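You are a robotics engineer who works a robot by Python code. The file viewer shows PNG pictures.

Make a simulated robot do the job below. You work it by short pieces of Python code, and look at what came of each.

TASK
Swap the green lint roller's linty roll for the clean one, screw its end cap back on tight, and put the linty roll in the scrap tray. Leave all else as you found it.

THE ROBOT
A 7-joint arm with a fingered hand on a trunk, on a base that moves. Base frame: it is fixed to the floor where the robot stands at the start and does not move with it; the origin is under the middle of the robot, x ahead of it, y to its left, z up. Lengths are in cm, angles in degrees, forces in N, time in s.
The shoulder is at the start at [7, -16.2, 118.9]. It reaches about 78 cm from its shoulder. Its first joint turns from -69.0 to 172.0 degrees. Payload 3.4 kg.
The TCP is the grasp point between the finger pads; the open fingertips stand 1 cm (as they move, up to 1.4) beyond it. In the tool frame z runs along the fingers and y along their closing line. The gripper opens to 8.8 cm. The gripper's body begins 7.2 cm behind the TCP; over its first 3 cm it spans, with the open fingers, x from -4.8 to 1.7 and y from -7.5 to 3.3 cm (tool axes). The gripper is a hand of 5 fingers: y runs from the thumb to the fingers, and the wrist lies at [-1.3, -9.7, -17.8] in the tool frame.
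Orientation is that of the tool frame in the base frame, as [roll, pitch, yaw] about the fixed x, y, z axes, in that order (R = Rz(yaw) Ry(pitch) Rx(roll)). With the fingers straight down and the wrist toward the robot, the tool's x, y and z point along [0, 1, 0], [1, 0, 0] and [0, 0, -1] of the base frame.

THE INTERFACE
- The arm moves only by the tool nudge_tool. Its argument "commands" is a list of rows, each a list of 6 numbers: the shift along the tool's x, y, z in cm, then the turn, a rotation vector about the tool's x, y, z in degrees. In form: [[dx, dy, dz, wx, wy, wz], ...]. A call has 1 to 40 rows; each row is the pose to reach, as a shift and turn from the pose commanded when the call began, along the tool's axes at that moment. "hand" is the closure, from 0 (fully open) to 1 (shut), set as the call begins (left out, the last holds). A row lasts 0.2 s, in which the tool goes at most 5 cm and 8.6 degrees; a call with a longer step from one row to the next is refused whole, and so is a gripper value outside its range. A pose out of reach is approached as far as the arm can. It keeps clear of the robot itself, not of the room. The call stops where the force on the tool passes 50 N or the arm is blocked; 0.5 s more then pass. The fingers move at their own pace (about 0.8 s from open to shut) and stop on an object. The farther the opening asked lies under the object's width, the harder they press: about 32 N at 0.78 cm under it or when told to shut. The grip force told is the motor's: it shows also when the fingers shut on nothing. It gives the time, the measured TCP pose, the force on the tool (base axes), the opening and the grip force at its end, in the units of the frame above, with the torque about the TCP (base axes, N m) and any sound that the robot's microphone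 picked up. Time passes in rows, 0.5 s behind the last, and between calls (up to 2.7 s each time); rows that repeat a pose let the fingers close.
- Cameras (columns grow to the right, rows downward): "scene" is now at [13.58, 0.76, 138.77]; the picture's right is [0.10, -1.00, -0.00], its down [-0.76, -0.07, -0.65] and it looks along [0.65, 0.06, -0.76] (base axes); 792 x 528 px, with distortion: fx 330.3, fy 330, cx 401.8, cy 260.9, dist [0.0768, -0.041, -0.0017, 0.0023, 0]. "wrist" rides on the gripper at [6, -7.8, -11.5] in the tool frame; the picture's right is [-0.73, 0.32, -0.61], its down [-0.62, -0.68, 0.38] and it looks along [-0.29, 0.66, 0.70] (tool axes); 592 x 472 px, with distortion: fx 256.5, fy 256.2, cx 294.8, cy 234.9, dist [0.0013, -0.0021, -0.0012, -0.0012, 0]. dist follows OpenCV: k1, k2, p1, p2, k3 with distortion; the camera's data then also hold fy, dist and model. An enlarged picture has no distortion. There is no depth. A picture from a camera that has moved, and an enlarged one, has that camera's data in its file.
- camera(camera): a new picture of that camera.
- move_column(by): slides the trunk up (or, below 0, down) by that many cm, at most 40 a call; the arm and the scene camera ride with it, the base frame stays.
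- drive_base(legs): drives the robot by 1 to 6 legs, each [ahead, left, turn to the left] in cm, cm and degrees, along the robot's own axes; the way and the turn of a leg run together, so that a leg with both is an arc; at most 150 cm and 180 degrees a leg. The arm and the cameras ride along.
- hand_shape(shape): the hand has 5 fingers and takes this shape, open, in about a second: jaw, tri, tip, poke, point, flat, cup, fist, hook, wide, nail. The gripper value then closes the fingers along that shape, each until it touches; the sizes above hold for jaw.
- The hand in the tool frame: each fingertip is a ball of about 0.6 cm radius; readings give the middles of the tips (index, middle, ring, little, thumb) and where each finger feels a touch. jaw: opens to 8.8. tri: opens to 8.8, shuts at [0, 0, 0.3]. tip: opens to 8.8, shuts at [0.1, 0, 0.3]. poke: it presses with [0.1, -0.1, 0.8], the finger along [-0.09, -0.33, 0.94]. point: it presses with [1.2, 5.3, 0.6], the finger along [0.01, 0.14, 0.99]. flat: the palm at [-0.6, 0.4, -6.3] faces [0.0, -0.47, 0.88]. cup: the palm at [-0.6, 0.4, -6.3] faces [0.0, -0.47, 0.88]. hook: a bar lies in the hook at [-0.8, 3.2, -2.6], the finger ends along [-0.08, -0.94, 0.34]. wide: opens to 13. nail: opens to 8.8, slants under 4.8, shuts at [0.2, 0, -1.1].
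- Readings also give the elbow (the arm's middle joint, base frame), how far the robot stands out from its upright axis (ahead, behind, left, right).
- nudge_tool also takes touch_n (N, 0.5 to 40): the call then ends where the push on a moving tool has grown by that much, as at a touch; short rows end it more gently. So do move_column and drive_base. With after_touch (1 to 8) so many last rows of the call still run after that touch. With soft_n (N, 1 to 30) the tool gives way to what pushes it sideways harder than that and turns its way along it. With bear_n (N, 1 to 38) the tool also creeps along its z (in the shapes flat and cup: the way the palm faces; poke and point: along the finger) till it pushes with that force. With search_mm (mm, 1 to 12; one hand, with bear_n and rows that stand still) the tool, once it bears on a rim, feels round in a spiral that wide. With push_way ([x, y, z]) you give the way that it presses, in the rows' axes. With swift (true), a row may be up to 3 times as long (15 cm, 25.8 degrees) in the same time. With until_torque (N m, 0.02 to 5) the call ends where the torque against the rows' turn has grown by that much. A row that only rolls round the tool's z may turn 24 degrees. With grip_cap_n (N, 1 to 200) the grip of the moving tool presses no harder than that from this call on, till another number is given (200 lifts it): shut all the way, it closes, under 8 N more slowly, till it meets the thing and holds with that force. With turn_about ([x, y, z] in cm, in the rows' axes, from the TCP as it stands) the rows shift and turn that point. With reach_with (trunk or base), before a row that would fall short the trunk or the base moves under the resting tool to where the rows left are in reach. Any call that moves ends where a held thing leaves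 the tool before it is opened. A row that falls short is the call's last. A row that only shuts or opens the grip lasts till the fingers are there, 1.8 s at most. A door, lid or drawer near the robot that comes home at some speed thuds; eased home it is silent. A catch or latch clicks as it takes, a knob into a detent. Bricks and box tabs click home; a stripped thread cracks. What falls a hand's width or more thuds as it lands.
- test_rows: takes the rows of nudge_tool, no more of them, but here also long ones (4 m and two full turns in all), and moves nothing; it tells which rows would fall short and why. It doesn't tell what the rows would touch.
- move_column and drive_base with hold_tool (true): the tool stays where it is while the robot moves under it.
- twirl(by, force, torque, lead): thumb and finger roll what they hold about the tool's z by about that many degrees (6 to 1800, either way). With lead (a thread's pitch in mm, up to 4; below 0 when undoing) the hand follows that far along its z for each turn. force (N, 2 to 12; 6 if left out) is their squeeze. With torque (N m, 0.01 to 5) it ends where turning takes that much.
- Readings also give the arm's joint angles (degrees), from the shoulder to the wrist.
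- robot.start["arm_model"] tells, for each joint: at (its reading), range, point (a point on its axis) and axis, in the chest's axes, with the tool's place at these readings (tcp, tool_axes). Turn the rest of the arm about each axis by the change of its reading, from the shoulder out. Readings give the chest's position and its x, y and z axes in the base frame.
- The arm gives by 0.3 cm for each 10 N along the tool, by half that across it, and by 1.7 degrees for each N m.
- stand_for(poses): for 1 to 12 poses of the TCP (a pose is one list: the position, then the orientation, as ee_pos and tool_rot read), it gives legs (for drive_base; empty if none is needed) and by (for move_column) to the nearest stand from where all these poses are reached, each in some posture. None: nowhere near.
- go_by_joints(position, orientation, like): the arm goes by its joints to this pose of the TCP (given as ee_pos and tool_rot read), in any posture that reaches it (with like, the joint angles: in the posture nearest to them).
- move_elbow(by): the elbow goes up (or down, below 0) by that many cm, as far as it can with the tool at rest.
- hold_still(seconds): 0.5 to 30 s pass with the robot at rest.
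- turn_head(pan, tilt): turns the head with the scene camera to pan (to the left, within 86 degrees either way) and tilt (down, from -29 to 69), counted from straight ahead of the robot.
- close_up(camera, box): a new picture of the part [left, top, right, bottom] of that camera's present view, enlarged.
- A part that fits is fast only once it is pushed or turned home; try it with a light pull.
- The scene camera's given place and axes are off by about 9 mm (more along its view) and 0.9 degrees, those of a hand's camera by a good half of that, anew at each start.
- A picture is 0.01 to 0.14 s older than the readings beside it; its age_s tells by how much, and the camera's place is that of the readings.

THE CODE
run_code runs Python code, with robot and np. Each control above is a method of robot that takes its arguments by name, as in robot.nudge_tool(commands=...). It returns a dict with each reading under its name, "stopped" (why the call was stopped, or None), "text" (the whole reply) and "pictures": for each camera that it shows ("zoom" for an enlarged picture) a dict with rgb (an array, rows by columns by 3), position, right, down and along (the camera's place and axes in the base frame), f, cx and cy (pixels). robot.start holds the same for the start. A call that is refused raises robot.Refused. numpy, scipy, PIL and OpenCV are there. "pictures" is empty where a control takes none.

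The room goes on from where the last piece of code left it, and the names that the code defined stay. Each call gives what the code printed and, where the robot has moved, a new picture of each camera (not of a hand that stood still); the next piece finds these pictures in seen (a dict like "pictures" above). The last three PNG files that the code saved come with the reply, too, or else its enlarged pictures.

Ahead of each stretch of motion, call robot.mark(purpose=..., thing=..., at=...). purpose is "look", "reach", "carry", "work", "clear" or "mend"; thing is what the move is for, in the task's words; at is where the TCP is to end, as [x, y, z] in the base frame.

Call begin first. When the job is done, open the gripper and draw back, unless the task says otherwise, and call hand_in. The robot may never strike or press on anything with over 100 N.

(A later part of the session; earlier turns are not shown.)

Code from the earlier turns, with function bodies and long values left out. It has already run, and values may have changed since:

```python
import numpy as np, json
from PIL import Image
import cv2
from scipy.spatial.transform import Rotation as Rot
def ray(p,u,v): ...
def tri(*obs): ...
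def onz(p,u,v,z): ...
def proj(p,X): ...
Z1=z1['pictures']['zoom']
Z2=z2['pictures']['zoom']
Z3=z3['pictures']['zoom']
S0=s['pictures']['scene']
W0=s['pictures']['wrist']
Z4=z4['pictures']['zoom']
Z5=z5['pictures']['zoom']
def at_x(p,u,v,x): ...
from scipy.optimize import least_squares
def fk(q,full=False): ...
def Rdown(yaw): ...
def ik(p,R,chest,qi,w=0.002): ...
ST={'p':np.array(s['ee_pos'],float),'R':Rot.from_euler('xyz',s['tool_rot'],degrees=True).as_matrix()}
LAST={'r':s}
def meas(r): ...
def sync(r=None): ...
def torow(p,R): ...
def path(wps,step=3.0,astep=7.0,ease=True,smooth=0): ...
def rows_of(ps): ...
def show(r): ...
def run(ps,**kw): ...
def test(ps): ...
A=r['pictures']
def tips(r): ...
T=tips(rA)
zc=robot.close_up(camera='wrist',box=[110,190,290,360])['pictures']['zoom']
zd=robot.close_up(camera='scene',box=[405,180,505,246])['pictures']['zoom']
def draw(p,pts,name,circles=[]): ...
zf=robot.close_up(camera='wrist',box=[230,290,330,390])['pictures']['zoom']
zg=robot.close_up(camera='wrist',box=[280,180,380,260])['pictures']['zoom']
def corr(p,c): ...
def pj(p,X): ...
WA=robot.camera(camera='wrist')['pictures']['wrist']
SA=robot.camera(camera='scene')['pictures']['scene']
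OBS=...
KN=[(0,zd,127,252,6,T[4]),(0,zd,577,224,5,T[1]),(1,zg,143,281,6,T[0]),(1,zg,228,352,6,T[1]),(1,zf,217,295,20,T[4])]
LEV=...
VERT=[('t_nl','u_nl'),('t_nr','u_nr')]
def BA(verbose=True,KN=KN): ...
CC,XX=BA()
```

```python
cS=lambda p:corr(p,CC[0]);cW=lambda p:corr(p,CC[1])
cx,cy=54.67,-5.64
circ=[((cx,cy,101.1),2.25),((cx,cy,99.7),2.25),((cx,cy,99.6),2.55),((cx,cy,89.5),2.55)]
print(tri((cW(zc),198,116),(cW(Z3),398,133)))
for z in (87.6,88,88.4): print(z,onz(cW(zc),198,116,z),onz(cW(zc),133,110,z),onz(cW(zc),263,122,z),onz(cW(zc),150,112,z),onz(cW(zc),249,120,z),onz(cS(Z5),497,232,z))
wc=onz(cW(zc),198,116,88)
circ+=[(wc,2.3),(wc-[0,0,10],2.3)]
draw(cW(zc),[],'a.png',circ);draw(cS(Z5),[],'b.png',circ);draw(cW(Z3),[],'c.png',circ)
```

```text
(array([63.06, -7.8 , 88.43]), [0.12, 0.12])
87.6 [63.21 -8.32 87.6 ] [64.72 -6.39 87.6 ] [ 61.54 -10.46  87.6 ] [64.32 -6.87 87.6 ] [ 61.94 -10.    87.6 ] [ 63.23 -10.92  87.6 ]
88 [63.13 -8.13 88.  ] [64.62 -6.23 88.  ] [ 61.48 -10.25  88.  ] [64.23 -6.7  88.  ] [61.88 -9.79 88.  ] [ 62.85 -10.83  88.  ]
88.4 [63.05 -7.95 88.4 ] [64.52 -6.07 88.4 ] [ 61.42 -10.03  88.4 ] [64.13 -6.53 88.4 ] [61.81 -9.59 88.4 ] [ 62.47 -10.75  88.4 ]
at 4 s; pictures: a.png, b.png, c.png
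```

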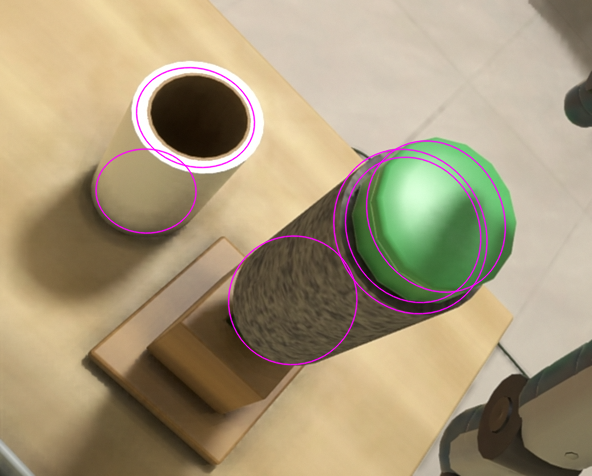

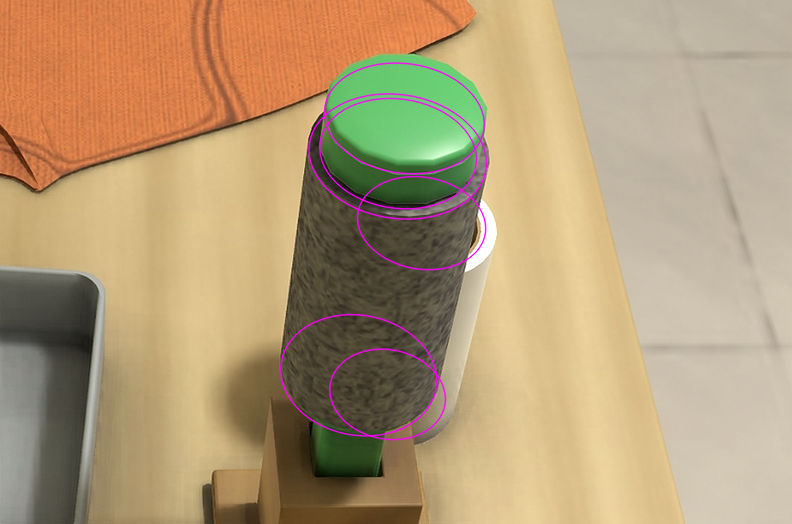

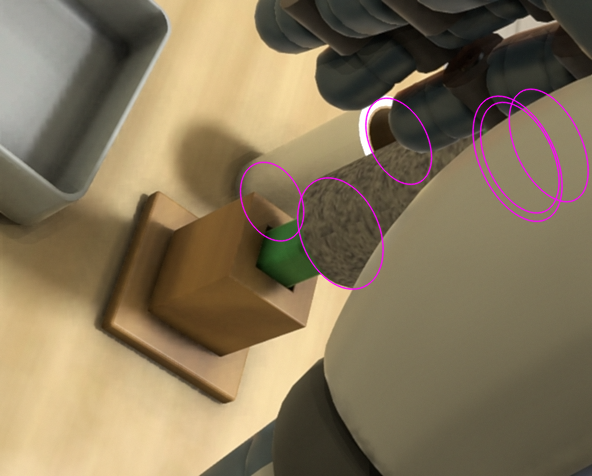

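```python
C=np.array([54.67,-5.66,101.25])
off=meas(LAST['r'])[0]-ST['p'];print(off)
robot.mark(purpose='reach',thing='end cap',at=list(C))
r=run(path([(C-off*0.5+[0,0,2.5],Rdown(15)),(C-off*0.5,Rdown(15))],step=1.3,smooth=1))
def cu(cam,box): return robot.close_up(camera=cam,box=box)['pictures']['zoom']
za2=cu('wrist',[220,190,380,380]);zb2=cu('scene',[405,180,505,256])
T=tips(r);print(T.round(2))
circ=[((cx,cy,101.2),2.3),((cx,cy,99.8),2.3)]
draw(cW(za2),T,'a.png',circ);draw(cS(zb2),T,'b.png',circ)
```

```text
[-0.07  0.27 -0.04]
{'stopped': None, 't': 6.2, 'ee_pos': [54.67, -5.6, 101.21], 'tool_rot': [179.9, 0.2, 15.3], 'force': [0.0, 0.0, 0.0], 'moment': [0.02, -0.02, -0.01], 'opening': 7.46, 'finger_force': 0.1, 'fingertips': [[0.64, 4.37, 0.37], [-0.68, 4.46, 0.33], [-2.07, -0.63, -4.6], [-2.99, -0.7, -5.22], [-0.07, -4.41, 0.18]], 'joint angles': [119.6, -3.2, -140.8, 77.7, -70.2, 80.2, -43.5], 'elbow': [34.44, -12.52, 131.8], 'chest position': [0.22, -0.04, 118.84]}
{"joints allow a turn about the tool's z of": [10.0, -100.0]}
[[ 56.44  -9.65 100.85]
 [ 55.19 -10.08 100.89]
 [ 52.52  -5.53 105.82]
 [ 51.62  -5.7  106.44]
 [ 53.44  -1.37 101.02]]
at 6 s; pictures: scene, wrist, a.png, b.png
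```

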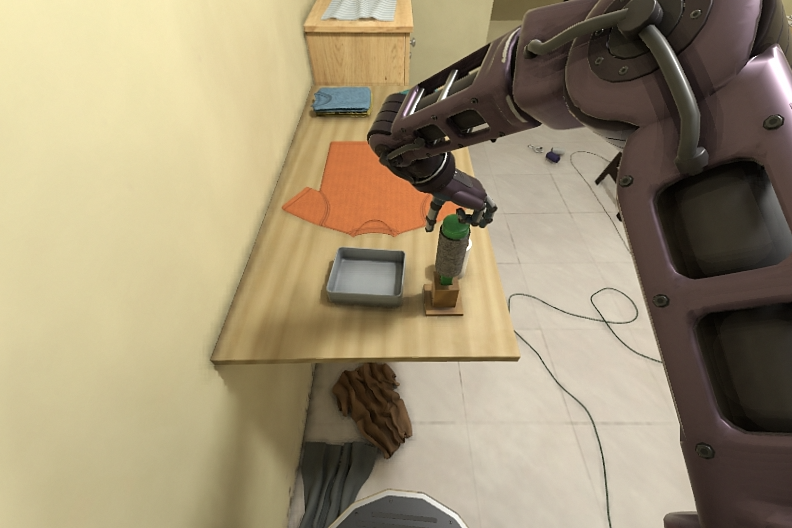

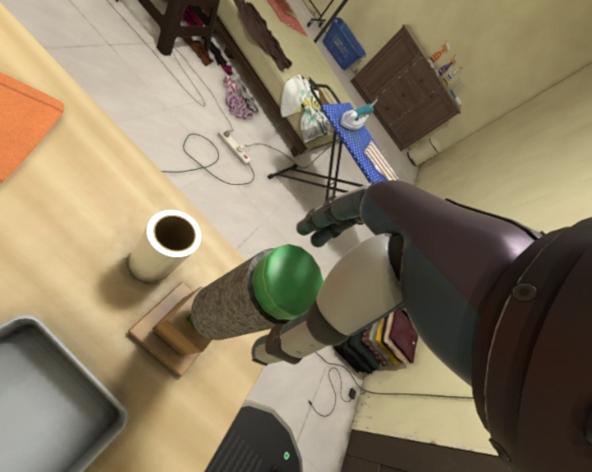

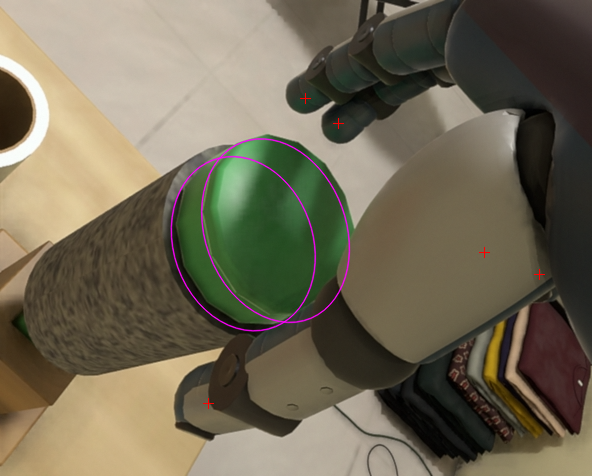

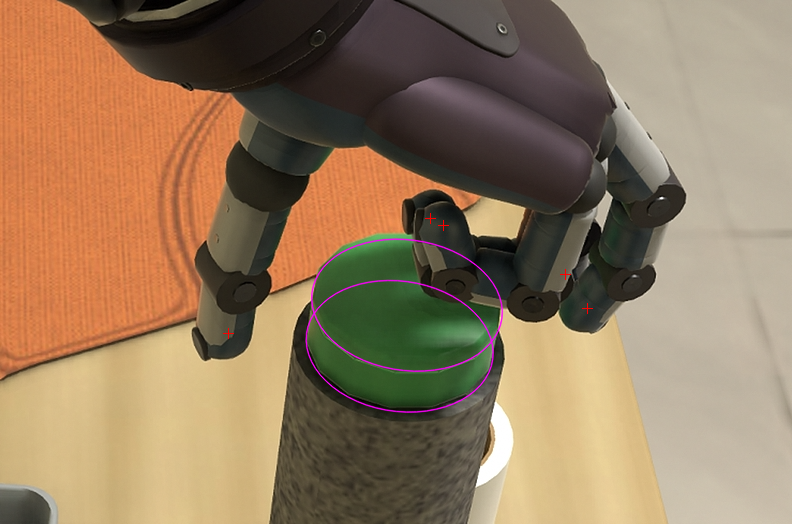

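```python
robot.mark(purpose='work',thing='end cap',at=list(C))
r=run([(ST['p'],ST['R'])],hand=1.0,grip_cap_n=25)
print(r['text'])
za2=cu('wrist',[220,190,380,380]);zb2=cu('scene',[405,180,505,256])
T=tips(r);print(T.round(2))
ps=[(ST['p']+[0,0,0.001*(y-15)],Rdown(y)) for y in range(25,146,10)]
test(ps)
```

```text
{'stopped': None, 't': 8.1, 'ee_pos': [54.67, -5.59, 101.18], 'tool_rot': [-180.0, 0.3, 15.3], 'force': [0.0, -0.6, 0.1], 'moment': [-0.02, -0.01, 0.02], 'opening': 3.95, 'finger_force': 22.7, 'fingertips': [[0.67, 2.46, 0.31], [-0.76, 2.48, 0.33], [-2.04, -0.59, -4.72], [-3.02, -0.76, -5.17], [-0.07, -2.67, 0.2]], 'joint angles': [119.6, -3.2, -140.8, 77.7, -70.2, 80.1, -43.5], 'elbow': [34.44, -12.52, 131.8], 'chest position': [0.23, -0.05, 118.84]}
{'mean force': [0.08, -0.12, 0.1], 'touch': [[0.57, 2.14, 0.05], [-0.43, 2.17, 0.17], None, None, [-0.01, -2.28, 0.12]], "joints allow a turn about the tool's z of": [10.0, -100.0]}
t: 8.1
ee_pos: [54.67, -5.59, 101.18]
tool_rot: [-180.0, 0.3, 15.3]
force: [0.0, -0.6, 0.1]
mean force: [0.08, -0.12, 0.1]
moment: [-0.02, -0.01, 0.02]
opening: 3.95
finger_force: 22.7
shape: tri
fingertips: [[0.67, 2.46, 0.31], [-0.76, 2.48, 0.33], [-2.04, -0.59, -4.72], [-3.02, -0.76, -5.17], [-0.07, -2.67, 0.2]]
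touch: [[0.57, 2.14, 0.05], [-0.43, 2.17, 0.17], -, -, [-0.01, -2.28, 0.12]]
joint angles: [119.6, -3.2, -140.8, 77.7, -70.2, 80.1, -43.5]
elbow: [34.44, -12.52, 131.8]
joints allow a turn about the tool's z of: [10.0, -100.0]
trunk travel left (down, up): [-67.5, 26.5]
robot x, y, heading: [-0.07, -0.19, 0.0]
stands out: [59.8, 26.1, 26.1, 26.1]
chest position: [0.23, -0.05, 118.84]
chest axes: [[1.0, 0.0, -0.0013], [0.0, 1.0, 0.0007], [0.0013, -0.0007, 1.0]]
head pan, tilt: [5.5, 49.6]
[[ 55.96  -7.79 100.87]
 [ 54.59  -8.18 100.85]
 [ 52.57  -5.55 105.91]
 [ 51.58  -5.65 106.37]
 [ 53.9   -3.03 100.98]]
would fall short: row 13 (row 13: joint 7 at its end (1 is at the shoulder); short by 0.0 cm and 5.0 degrees; another posture of the arm reaches the last pose; with reach_with the robot looks for a place from which the rows are in reach)
fingertips at the last pose, as now bent (base frame): [[55.4, -3.2, 101.1], [56.7, -4.1, 101.1], [56.0, -7.3, 106.2], [56.7, -7.9, 106.8], [53.2, -7.7, 101.2]]
at 8 s; pictures: scene, wrist, 029_zoom.png, 030_zoom.png
```

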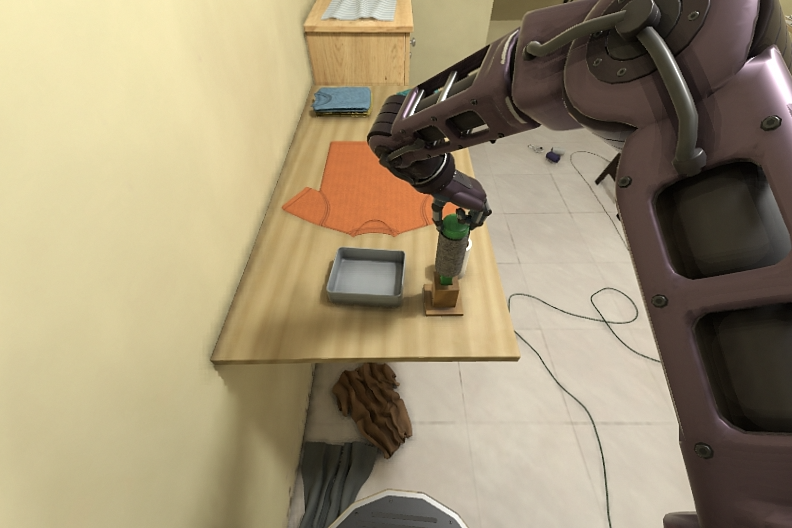

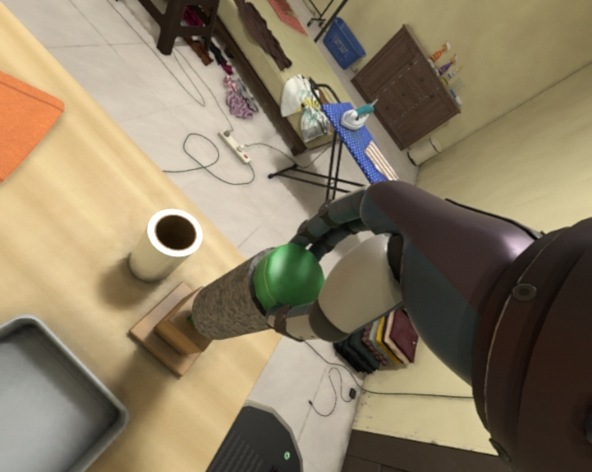

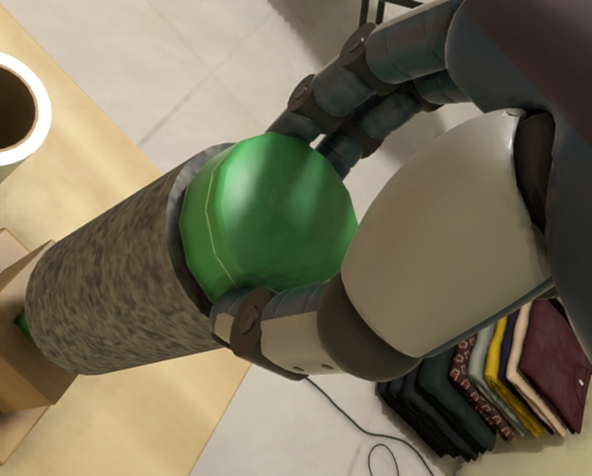

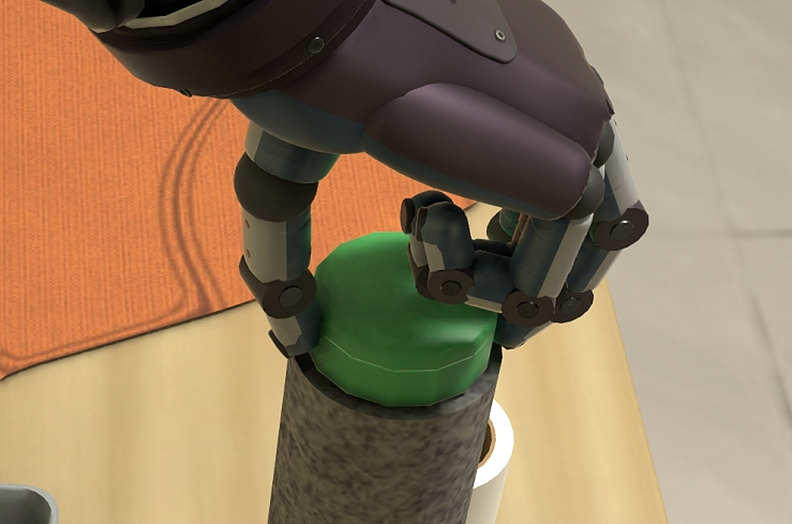

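```python
P0=ST['p'].copy()
ps=[(P0+[0,0,0.001*(y-15)],Rdown(y)) for y in (18,23,30,38,45)]
r=run(ps,until_torque=1.2)
zb3=cu('scene',[405,190,505,325])
```

```text
{'stopped': None, 't': 10.6, 'ee_pos': [54.58, -5.79, 101.36], 'tool_rot': [-179.9, 0.1, 45.0], 'force': [-0.4, 0.1, -0.9], 'moment': [-0.09, -0.05, 0.0], 'opening': 3.35, 'finger_force': 17.6, 'fingertips': [[0.78, 2.4, 0.31], [-0.76, 2.48, 0.33], [-2.11, -0.4, -5.56], [-3.13, -0.47, -5.85], [-0.3, -2.49, 0.22]], 'joint angles': [122.2, 6.2, -136.4, 94.3, -90.4, 69.3, -54.8], 'elbow': [34.52, -17.4, 133.41], 'chest position': [0.11, 0.0, 118.9]}
{'touch': [[0.73, 2.09, 0.17], [-0.47, 2.23, 0.33], None, None, [-0.17, -2.18, -0.02]], "joints allow a turn about the tool's z of": [40.0, -70.0]}
at 11 s; pictures: scene, wrist, 034_zoom.png
```

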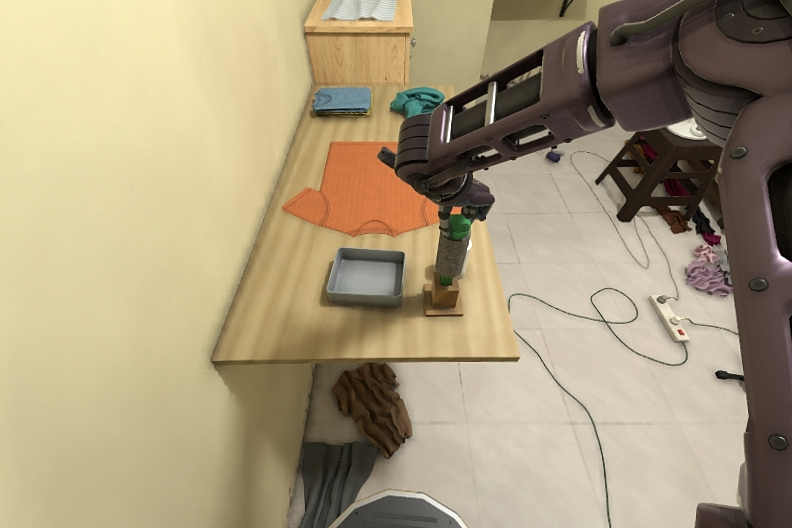

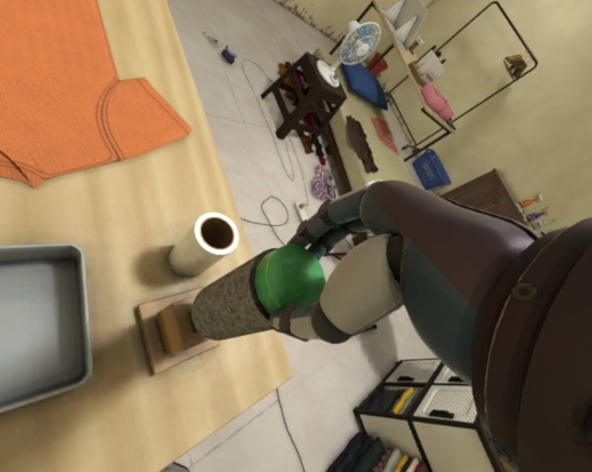

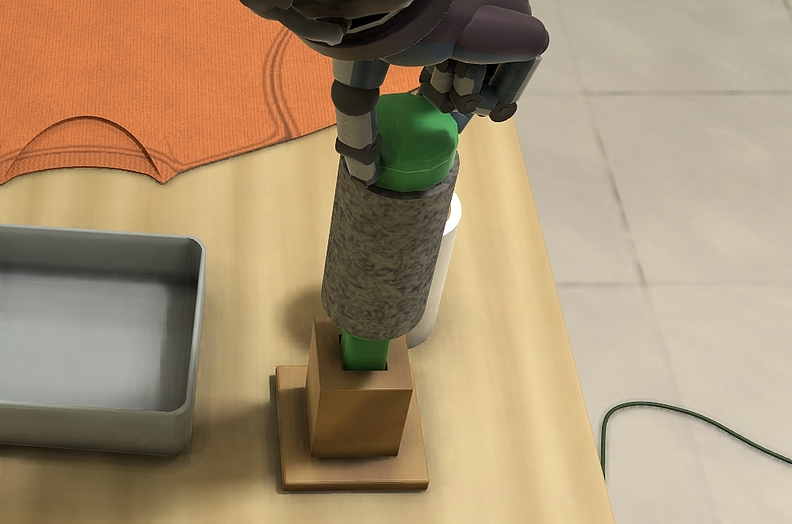

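```python
def turn(p0,y0,y1,lead=0.0,step=14,p1=None):
    n=int(np.ceil(abs(y1-y0)/step))+1
    w=np.ones(n);w[0]=w[-1]=0.5;u=np.cumsum(w)/w.sum()
    p0=np.array(p0,float);p1=p0 if p1 is None else np.array(p1,float)
    return [(p0+(p1-p0)*min(1,3*t)+[0,0,lead*(y1-y0)*t/360],Rdown(y0+(y1-y0)*t)) for t in u]
r=run(turn(ST['p'],45,135,lead=0.3,p1=[54.72,-5.68,ST['p'][2]]),until_torque=1.0)
zb3=cu('scene',[405,190,505,325]);za3=cu('wrist',[180,200,360,380])
```

```text
{'stopped': None, 't': 12.7, 'ee_pos': [54.67, -5.55, 101.42], 'tool_rot': [179.9, -0.1, 135.1], 'force': [-0.1, -0.4, -3.5], 'moment': [0.04, -0.07, 0.02], 'opening': 3.51, 'finger_force': 24.6, 'fingertips': [[0.68, 2.44, 0.37], [-0.81, 2.37, 0.34], [-2.11, -0.4, -5.56], [-3.13, -0.47, -5.85], [-0.01, -2.53, 0.24]], 'joint angles': [111.9, 35.4, -121.3, 98.4, -85.1, 34.1, -162.9], 'elbow': [32.23, -32.19, 127.34], 'chest position': [-0.02, -0.11, 119.01]}
{'touch': [[0.63, 2.06, 0.15], [-0.59, 2.08, 0.37], None, None, [0.06, -2.23, 0.09]], "joints allow a turn about the tool's z of": [130.0, 0.0]}
at 13 s; pictures: scene, wrist, 037_zoom.png, 038_zoom.png
```

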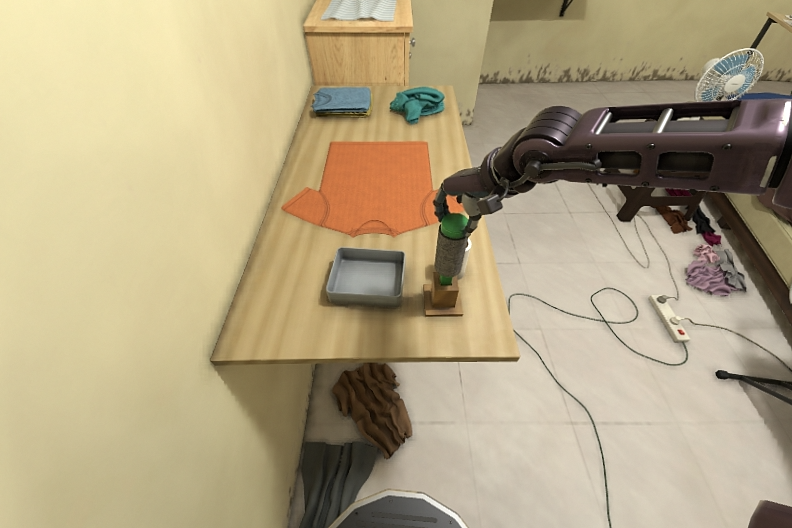

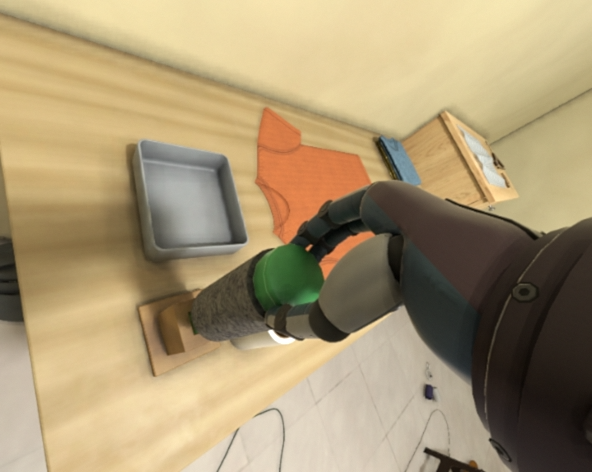

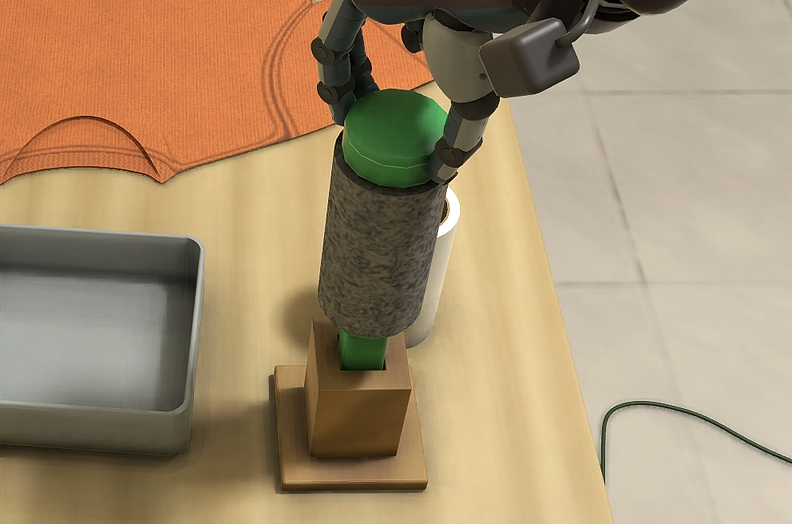

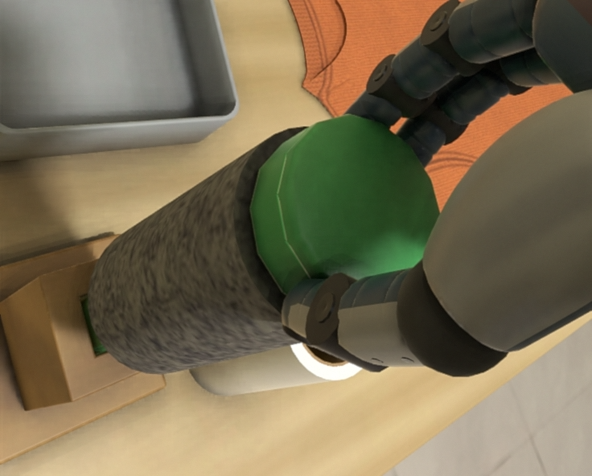

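```python
def regrip(y0,y1,p,cap=25,op=0.3):
    ps=[(ST['p'],ST['R'])]+turn(ST['p'],y0,y1,step=20,p1=p)
    r=run(ps,hand=op)
    if r['stopped']: return r
    return run([(ST['p'],ST['R'])],hand=1.0,grip_cap_n=cap)
r=regrip(135,17,[54.70,-5.74,101.38],cap=20)
if not r['stopped']:
    r=run(turn(ST['p'],17,135,lead=0.3,p1=[54.72,-5.70,ST['p'][2]]),until_torque=1.0)
print(r['text'])
zb4=cu('scene',[405,190,505,325]);za4=cu('wrist',[180,200,360,380])
```

```text
{'stopped': None, 't': 16.0, 'ee_pos': [54.6, -5.56, 101.21], 'tool_rot': [-179.8, 0.0, 17.1], 'force': [-0.1, 0.2, -0.2], 'moment': [0.01, 0.0, 0.05], 'opening': 6.19, 'finger_force': 0.0, 'fingertips': [[0.73, 3.65, 0.38], [-0.65, 3.73, 0.35], [-2.06, -0.59, -4.66], [-2.96, -0.72, -5.17], [0.1, -3.84, 0.23]], 'joint angles': [118.9, -1.1, -137.8, 79.4, -73.8, 81.3, -43.1], 'elbow': [35.09, -13.8, 131.95], 'chest position': [0.07, -0.01, 118.98]}
{"joints allow a turn about the tool's z of": [10.0, -100.0]}
{'stopped': None, 't': 18.4, 'ee_pos': [54.62, -5.58, 101.23], 'tool_rot': [-180.0, 0.0, 17.2], 'force': [-0.1, -0.4, 0.0], 'moment': [-0.07, -0.03, -0.02], 'opening': 3.45, 'finger_force': 20.5, 'fingertips': [[0.75, 2.45, 0.35], [-0.84, 2.27, 0.29], [-2.13, -0.62, -5.38], [-2.97, -0.65, -5.76], [0.05, -2.6, 0.29]], 'joint angles': [119.0, -1.1, -137.8, 79.5, -73.9, 81.4, -43.0], 'elbow': [35.02, -13.56, 131.93], 'chest position': [0.1, -0.02, 118.98]}
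{'mean force': [0.2, -0.21, 0.02], 'touch': [[0.79, 2.17, 0.27], [-0.83, 1.94, 0.17], None, None, [0.01, -2.31, 0.11]], "joints allow a turn about the tool's z of": [10.0, -100.0]}
{'stopped': None, 't': 20.9, 'ee_pos': [54.54, -5.55, 101.52], 'tool_rot': [180.0, -0.3, 134.8], 'force': [0.5, -0.6, -2.0], 'moment': [0.06, -0.08, -0.05], 'opening': 3.35, 'finger_force': 20.1, 'fingertips': [[0.69, 2.52, 0.36], [-0.84, 2.27, 0.29], [-2.11, -0.42, -5.53], [-3.04, -0.56, -5.96], [0.15, -2.56, 0.24]], 'joint angles': [112.4, 35.4, -121.9, 98.8, -85.2, 33.6, -162.0], 'elbow': [32.24, -32.05, 127.79], 'chest position': [0.13, -0.36, 118.89]}
{'touch': [[0.63, 2.18, 0.37], [-0.71, 2.0, 0.21], None, None, [0.1, -2.26, 0.13]], "joints allow a turn about the tool's z of": [130.0, 0.0]}
t: 20.9
ee_pos: [54.54, -5.55, 101.52]
tool_rot: [180.0, -0.3, 134.8]
force: [0.5, -0.6, -2.0]
moment: [0.06, -0.08, -0.05]
opening: 3.35
finger_force: 20.1
shape: tri
fingertips: [[0.69, 2.52, 0.36], [-0.84, 2.27, 0.29], [-2.11, -0.42, -5.53], [-3.04, -0.56, -5.96], [0.15, -2.56, 0.24]]
touch: [[0.63, 2.18, 0.37], [-0.71, 2.0, 0.21], -, -, [0.1, -2.26, 0.13]]
joint angles: [112.4, 35.4, -121.9, 98.8, -85.2, 33.6, -162.0]
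elbow: [32.24, -32.05, 127.79]
joints allow a turn about the tool's z of: [130.0, 0.0]
trunk travel left (down, up): [-67.5, 26.5]
robot x, y, heading: [-0.07, -0.19, 0.0]
stands out: [59.7, 26.1, 26.1, 39.8]
chest position: [0.13, -0.36, 118.89]
chest axes: [[1.0, 0.0, -0.0015], [0.0, 1.0, 0.0016], [0.0015, -0.0016, 1.0]]
head pan, tilt: [5.5, 49.6]
at 21 s; pictures: scene, wrist, 043_zoom.png, 044_zoom.png
```

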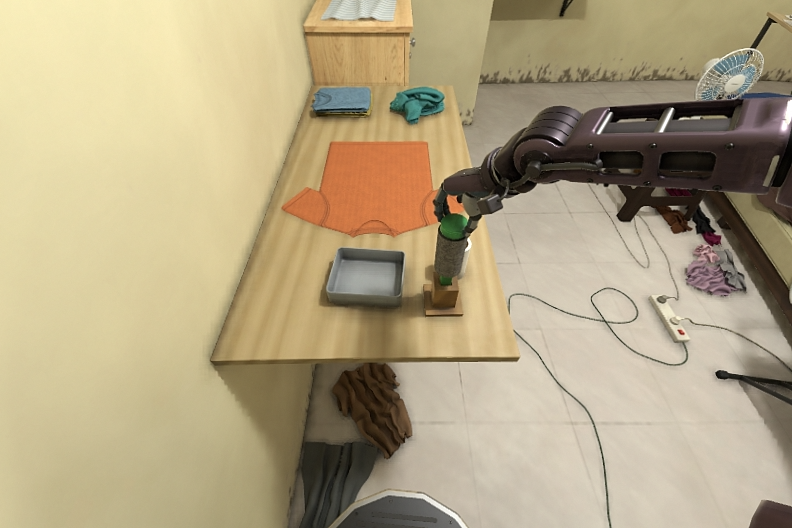

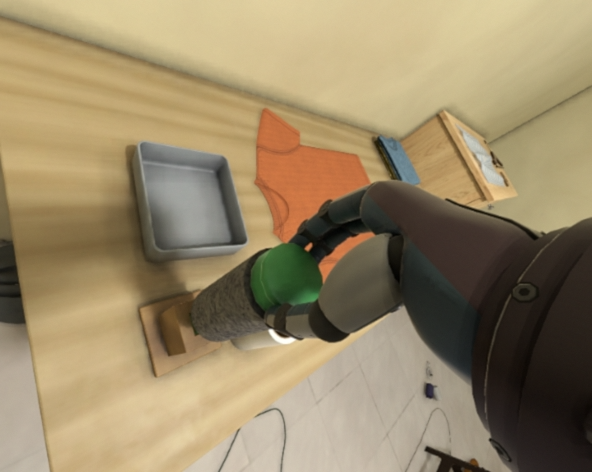

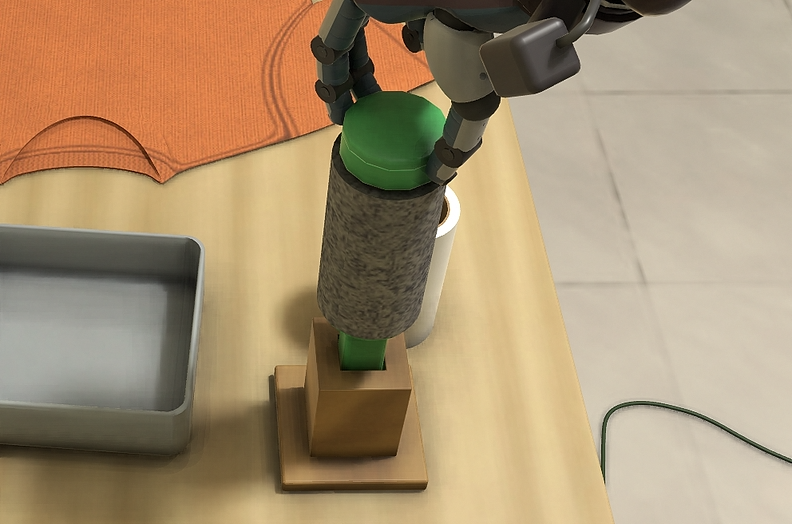

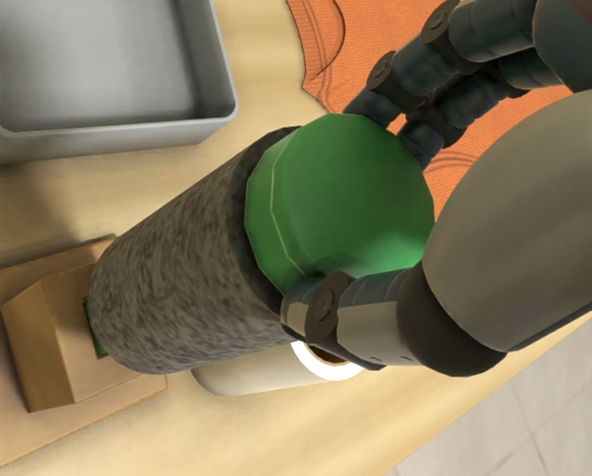

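```python
r=regrip(135,20,[54.74,-5.74,101.45],cap=18)
if not r['stopped']:
    ps=turn(ST['p'],20,135,lead=0.3,p1=[54.76,-5.72,ST['p'][2]])
    pe=ps[-1][0]+[0,0,0.15]
    ps+=[(pe,Rdown(135))]*2
    r=run(ps,until_torque=1.0)
print(r['text'])
zb4=cu('scene',[405,190,505,325]);za4=cu('wrist',[180,200,360,380])
```

```text
{'stopped': None, 't': 24.2, 'ee_pos': [54.79, -5.52, 101.46], 'tool_rot': [-179.7, 0.0, 20.1], 'force': [-0.2, 0.4, -0.4], 'moment': [0.04, -0.03, -0.02], 'opening': 6.1, 'finger_force': 0.0, 'fingertips': [[0.66, 3.7, 0.24], [-0.73, 3.78, 0.3], [-2.02, -0.62, -4.63], [-3.05, -0.73, -5.17], [0.0, -3.82, 0.15]], 'joint angles': [119.0, 0.3, -136.4, 80.9, -76.4, 81.0, -44.4], 'elbow': [35.12, -14.38, 132.11], 'chest position': [0.14, -0.07, 118.75]}
{"joints allow a turn about the tool's z of": [10.0, -100.0]}
{'stopped': None, 't': 26.2, 'ee_pos': [54.79, -5.53, 101.42], 'tool_rot': [-179.7, 0.0, 20.1], 'force': [0.0, -1.0, 0.0], 'moment': [0.02, 0.07, -0.02], 'opening': 3.58, 'finger_force': 17.9, 'fingertips': [[0.82, 2.47, 0.3], [-0.76, 2.4, 0.28], [-2.13, -0.59, -5.19], [-3.06, -0.56, -5.68], [0.06, -2.57, 0.18]], 'joint angles': [119.0, 0.3, -136.3, 80.9, -76.3, 81.0, -44.4], 'elbow': [34.81, -14.28, 132.19], 'chest position': [0.18, -0.08, 118.74]}
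{'mean force': [-0.09, 0.11, -0.3], 'touch': [[0.71, 2.11, 0.14], [-0.55, 2.2, 0.28], None, None, [-0.02, -2.32, 0.04]], "joints allow a turn about the tool's z of": [10.0, -100.0]}
{'stopped': None, 't': 28.7, 'ee_pos': [54.77, -5.61, 101.81], 'tool_rot': [-179.9, -0.1, 135.3], 'force': [-0.1, -2.0, -3.6], 'moment': [-0.05, 0.01, -0.06], 'opening': 3.47, 'finger_force': 18.2, 'fingertips': [[0.82, 2.47, 0.3], [-0.76, 2.4, 0.28], [-2.07, -0.37, -5.5], [-3.05, -0.43, -5.92], [0.01, -2.57, 0.18]], 'joint angles': [112.5, 35.1, -121.7, 98.3, -84.1, 34.2, -163.3], 'elbow': [32.03, -31.9, 127.88], 'chest position': [0.13, -0.19, 118.89]}
{'touch': [[0.7, 2.19, 0.05], [-0.56, 2.09, 0.21], None, None, [0.1, -2.33, 0.14]], "joints allow a turn about the tool's z of": [120.0, 0.0]}
t: 28.7
ee_pos: [54.77, -5.61, 101.81]
tool_rot: [-179.9, -0.1, 135.3]
force: [-0.1, -2.0, -3.6]
moment: [-0.05, 0.01, -0.06]
opening: 3.47
finger_force: 18.2
shape: tri
fingertips: [[0.82, 2.47, 0.3], [-0.76, 2.4, 0.28], [-2.07, -0.37, -5.5], [-3.05, -0.43, -5.92], [0.01, -2.57, 0.18]]
touch: [[0.7, 2.19, 0.05], [-0.56, 2.09, 0.21], -, -, [0.1, -2.33, 0.14]]
joint angles: [112.5, 35.1, -121.7, 98.3, -84.1, 34.2, -163.3]
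elbow: [32.03, -31.9, 127.88]
joints allow a turn about the tool's z of: [120.0, 0.0]
trunk travel left (down, up): [-67.5, 26.5]
robot x, y, heading: [-0.07, -0.19, 0.0]
stands out: [59.8, 26.1, 26.1, 39.7]
chest position: [0.13, -0.19, 118.89]
chest axes: [[1.0, 0.0, -0.0016], [0.0, 1.0, 0.0017], [0.0016, -0.0017, 1.0]]
head pan, tilt: [5.5, 49.6]
at 29 s; pictures: scene, wrist, 049_zoom.png, 050_zoom.png
```

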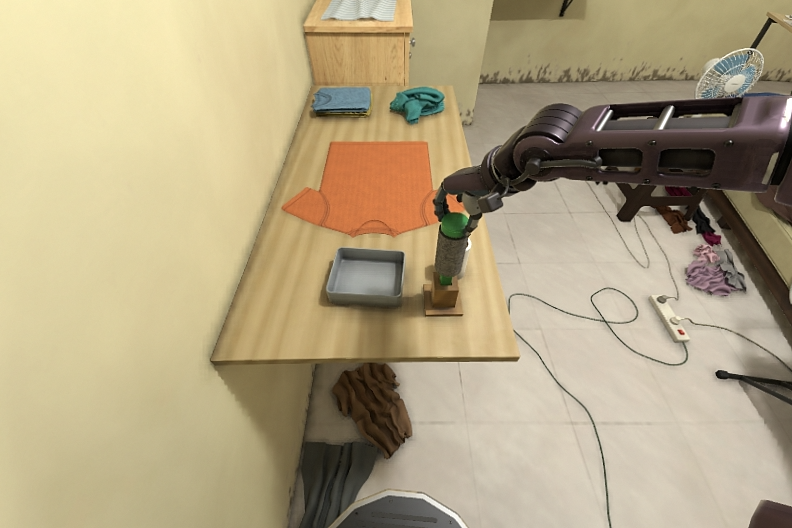

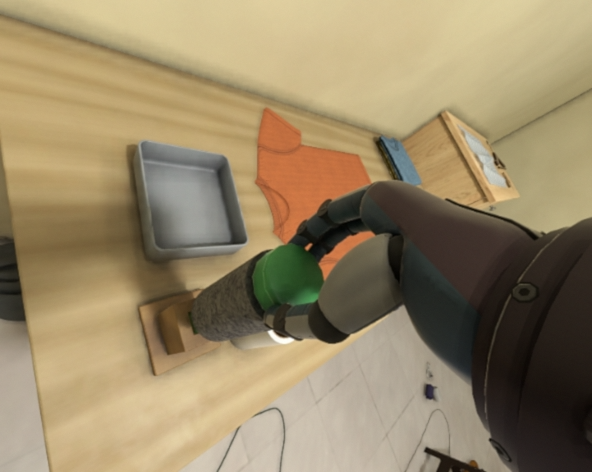

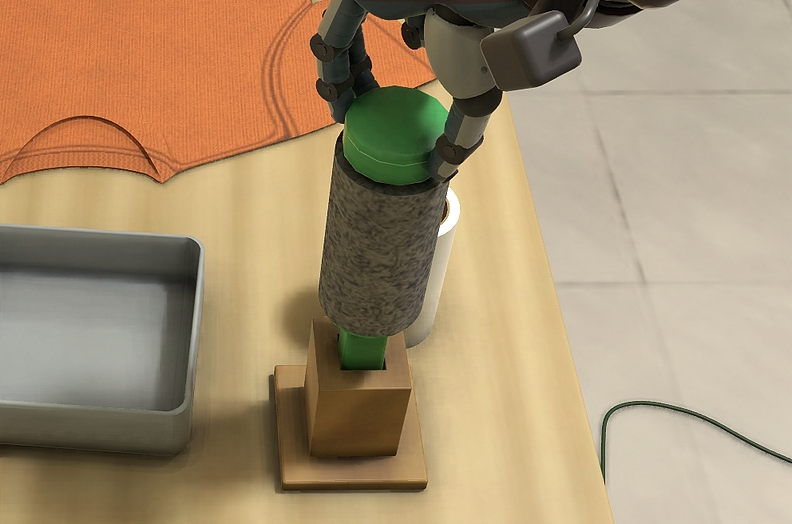

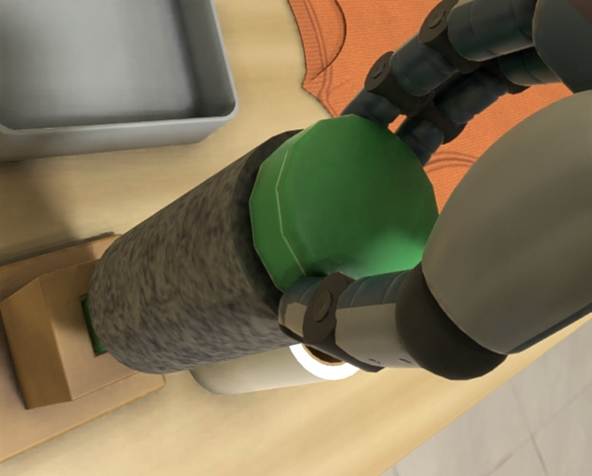

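```python
r=regrip(135,20,[54.74,-5.72,101.55],cap=18)
if not r['stopped']:
    ps=turn(ST['p'],20,135,lead=0.3,p1=[54.74,-5.72,ST['p'][2]])
    pe=ps[-1][0]+[0,0,0.15]
    ps+=[(pe,Rdown(135))]*2
    r=run(ps,until_torque=1.0)
print(r['text'])
zb4=cu('scene',[405,190,505,325]);za4=cu('wrist',[180,200,360,380])
```

```text
{'stopped': None, 't': 32.2, 'ee_pos': [54.69, -5.65, 101.57], 'tool_rot': [-179.8, 0.2, 20.3], 'force': [-0.5, 0.0, 0.2], 'moment': [0.0, 0.0, 0.0], 'opening': 6.24, 'finger_force': 0.1, 'fingertips': [[0.78, 3.7, 0.31], [-0.72, 3.69, 0.33], [-2.19, -0.6, -4.72], [-3.06, -0.7, -5.18], [0.0, -3.8, 0.34]], 'joint angles': [119.1, 0.1, -136.8, 80.9, -76.2, 80.8, -44.6], 'elbow': [35.06, -14.12, 131.95], 'chest position': [0.09, -0.09, 118.92]}
{"joints allow a turn about the tool's z of": [10.0, -100.0]}
{'stopped': None, 't': 34.5, 'ee_pos': [54.7, -5.63, 101.6], 'tool_rot': [-179.9, 0.2, 20.3], 'force': [-0.3, 0.3, 0.3], 'moment': [-0.04, -0.09, 0.02], 'opening': 3.56, 'finger_force': 12.6, 'fingertips': [[0.72, 2.44, 0.29], [-0.64, 2.37, 0.33], [-2.1, -0.6, -5.27], [-2.99, -0.61, -5.79], [0.07, -2.75, 0.24]], 'joint angles': [119.2, 0.0, -136.8, 80.9, -76.2, 80.8, -44.6], 'elbow': [34.9, -14.25, 132.16], 'chest position': [0.12, -0.09, 118.92]}
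{'mean force': [0.06, -0.18, -0.03], 'touch': [[0.46, 2.1, 0.25], [-0.6, 2.12, 0.21], None, None, [0.02, -2.29, 0.1]], "joints allow a turn about the tool's z of": [10.0, -100.0]}
{'stopped': None, 't': 37.4, 'ee_pos': [54.65, -5.47, 101.76], 'tool_rot': [180.0, -0.3, 134.9], 'force': [0.0, 0.0, -2.2], 'moment': [0.06, 0.01, 0.01], 'opening': 3.58, 'finger_force': 17.4, 'fingertips': [[0.83, 2.41, 0.36], [-0.64, 2.37, 0.33], [-2.09, -0.34, -5.52], [-3.09, -0.58, -6.02], [-0.01, -2.57, 0.2]], 'joint angles': [112.5, 35.2, -121.6, 98.3, -84.2, 34.1, -163.0], 'elbow': [32.27, -31.89, 127.65], 'chest position': [0.12, -0.12, 118.92]}
{'touch': [[0.68, 2.07, 0.33], [-0.8, 2.11, 0.18], None, None, [0.09, -2.32, -0.06]], "joints allow a turn about the tool's z of": [120.0, 0.0]}
t: 37.4
ee_pos: [54.65, -5.47, 101.76]
tool_rot: [180.0, -0.3, 134.9]
force: [0.0, 0.0, -2.2]
moment: [0.06, 0.01, 0.01]
opening: 3.58
finger_force: 17.4
shape: tri
fingertips: [[0.83, 2.41, 0.36], [-0.64, 2.37, 0.33], [-2.09, -0.34, -5.52], [-3.09, -0.58, -6.02], [-0.01, -2.57, 0.2]]
touch: [[0.68, 2.07, 0.33], [-0.8, 2.11, 0.18], -, -, [0.09, -2.32, -0.06]]
joint angles: [112.5, 35.2, -121.6, 98.3, -84.2, 34.1, -163.0]
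elbow: [32.27, -31.89, 127.65]
joints allow a turn about the tool's z of: [120.0, 0.0]
trunk travel left (down, up): [-67.5, 26.5]
robot x, y, heading: [-0.07, -0.19, 0.0]
stands out: [59.8, 26.1, 26.1, 39.7]
chest position: [0.12, -0.12, 118.92]
chest axes: [[1.0, 0.0, -0.0013], [0.0, 1.0, 0.0015], [0.0013, -0.0015, 1.0]]
head pan, tilt: [5.5, 49.6]
at 37 s; pictures: scene, wrist, 055_zoom.png, 056_zoom.png
```

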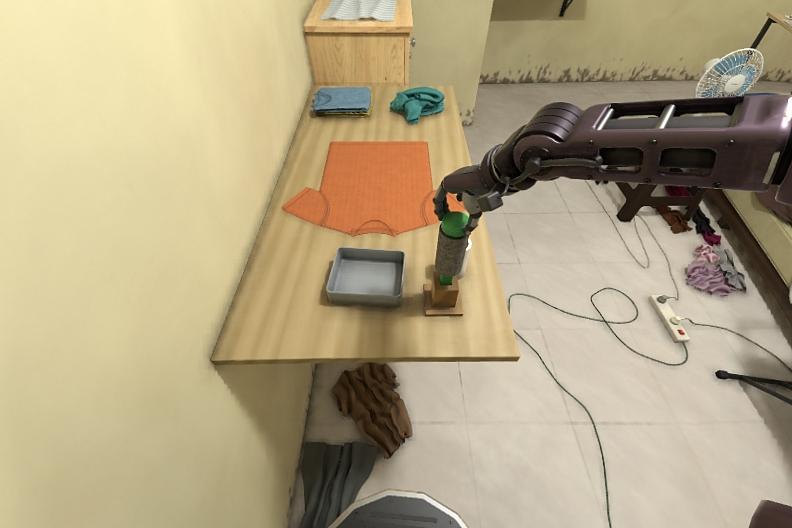

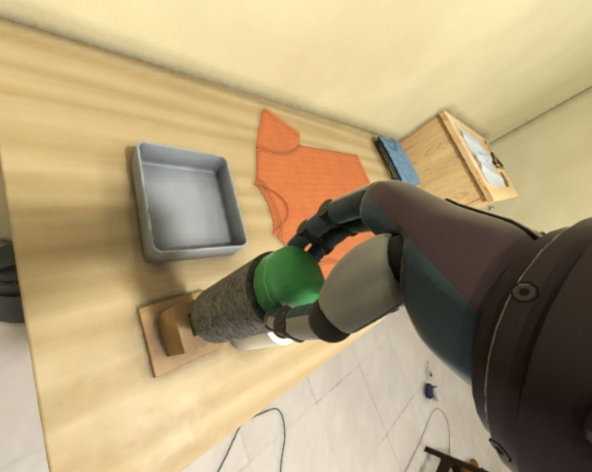

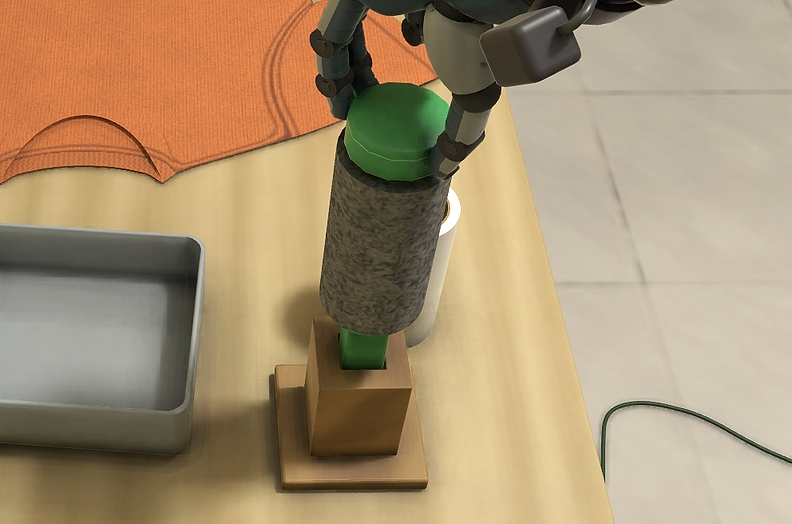

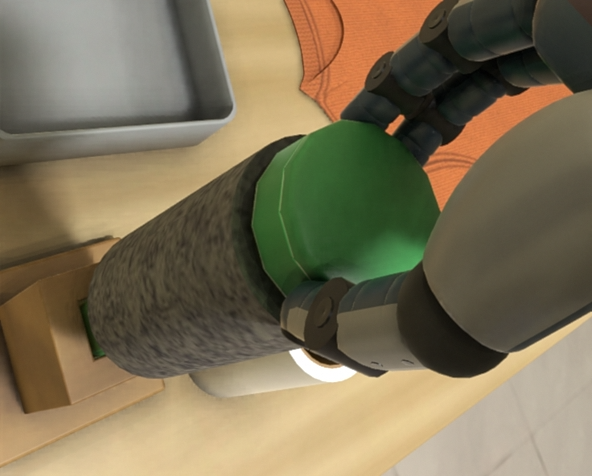

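```python
def crop(p,b,k=3,g=1.0):
    a=p['rgb'][b[1]:b[3],b[0]:b[2]].astype(float)/255
    return cv2.resize((a**g*255).astype(np.uint8),None,fx=k,fy=k,interpolation=cv2.INTER_CUBIC)
Image.fromarray(np.hstack([crop(zb3,[300,70,480,380],3,.6),crop(zb4,[300,70,480,380],3,.6)])).save('a.png')
Image.fromarray(np.hstack([crop(za3,[200,100,400,360],3,.6),crop(za4,[200,100,400,360],3,.6)])).save('b.png')
z=cu('wrist',[230,230,330,330]);Image.fromarray(crop(z,[0,0,592,476],1.5,.6)).save('c.png')
```

```text
at 37 s; pictures: a.png, b.png, c.png
```

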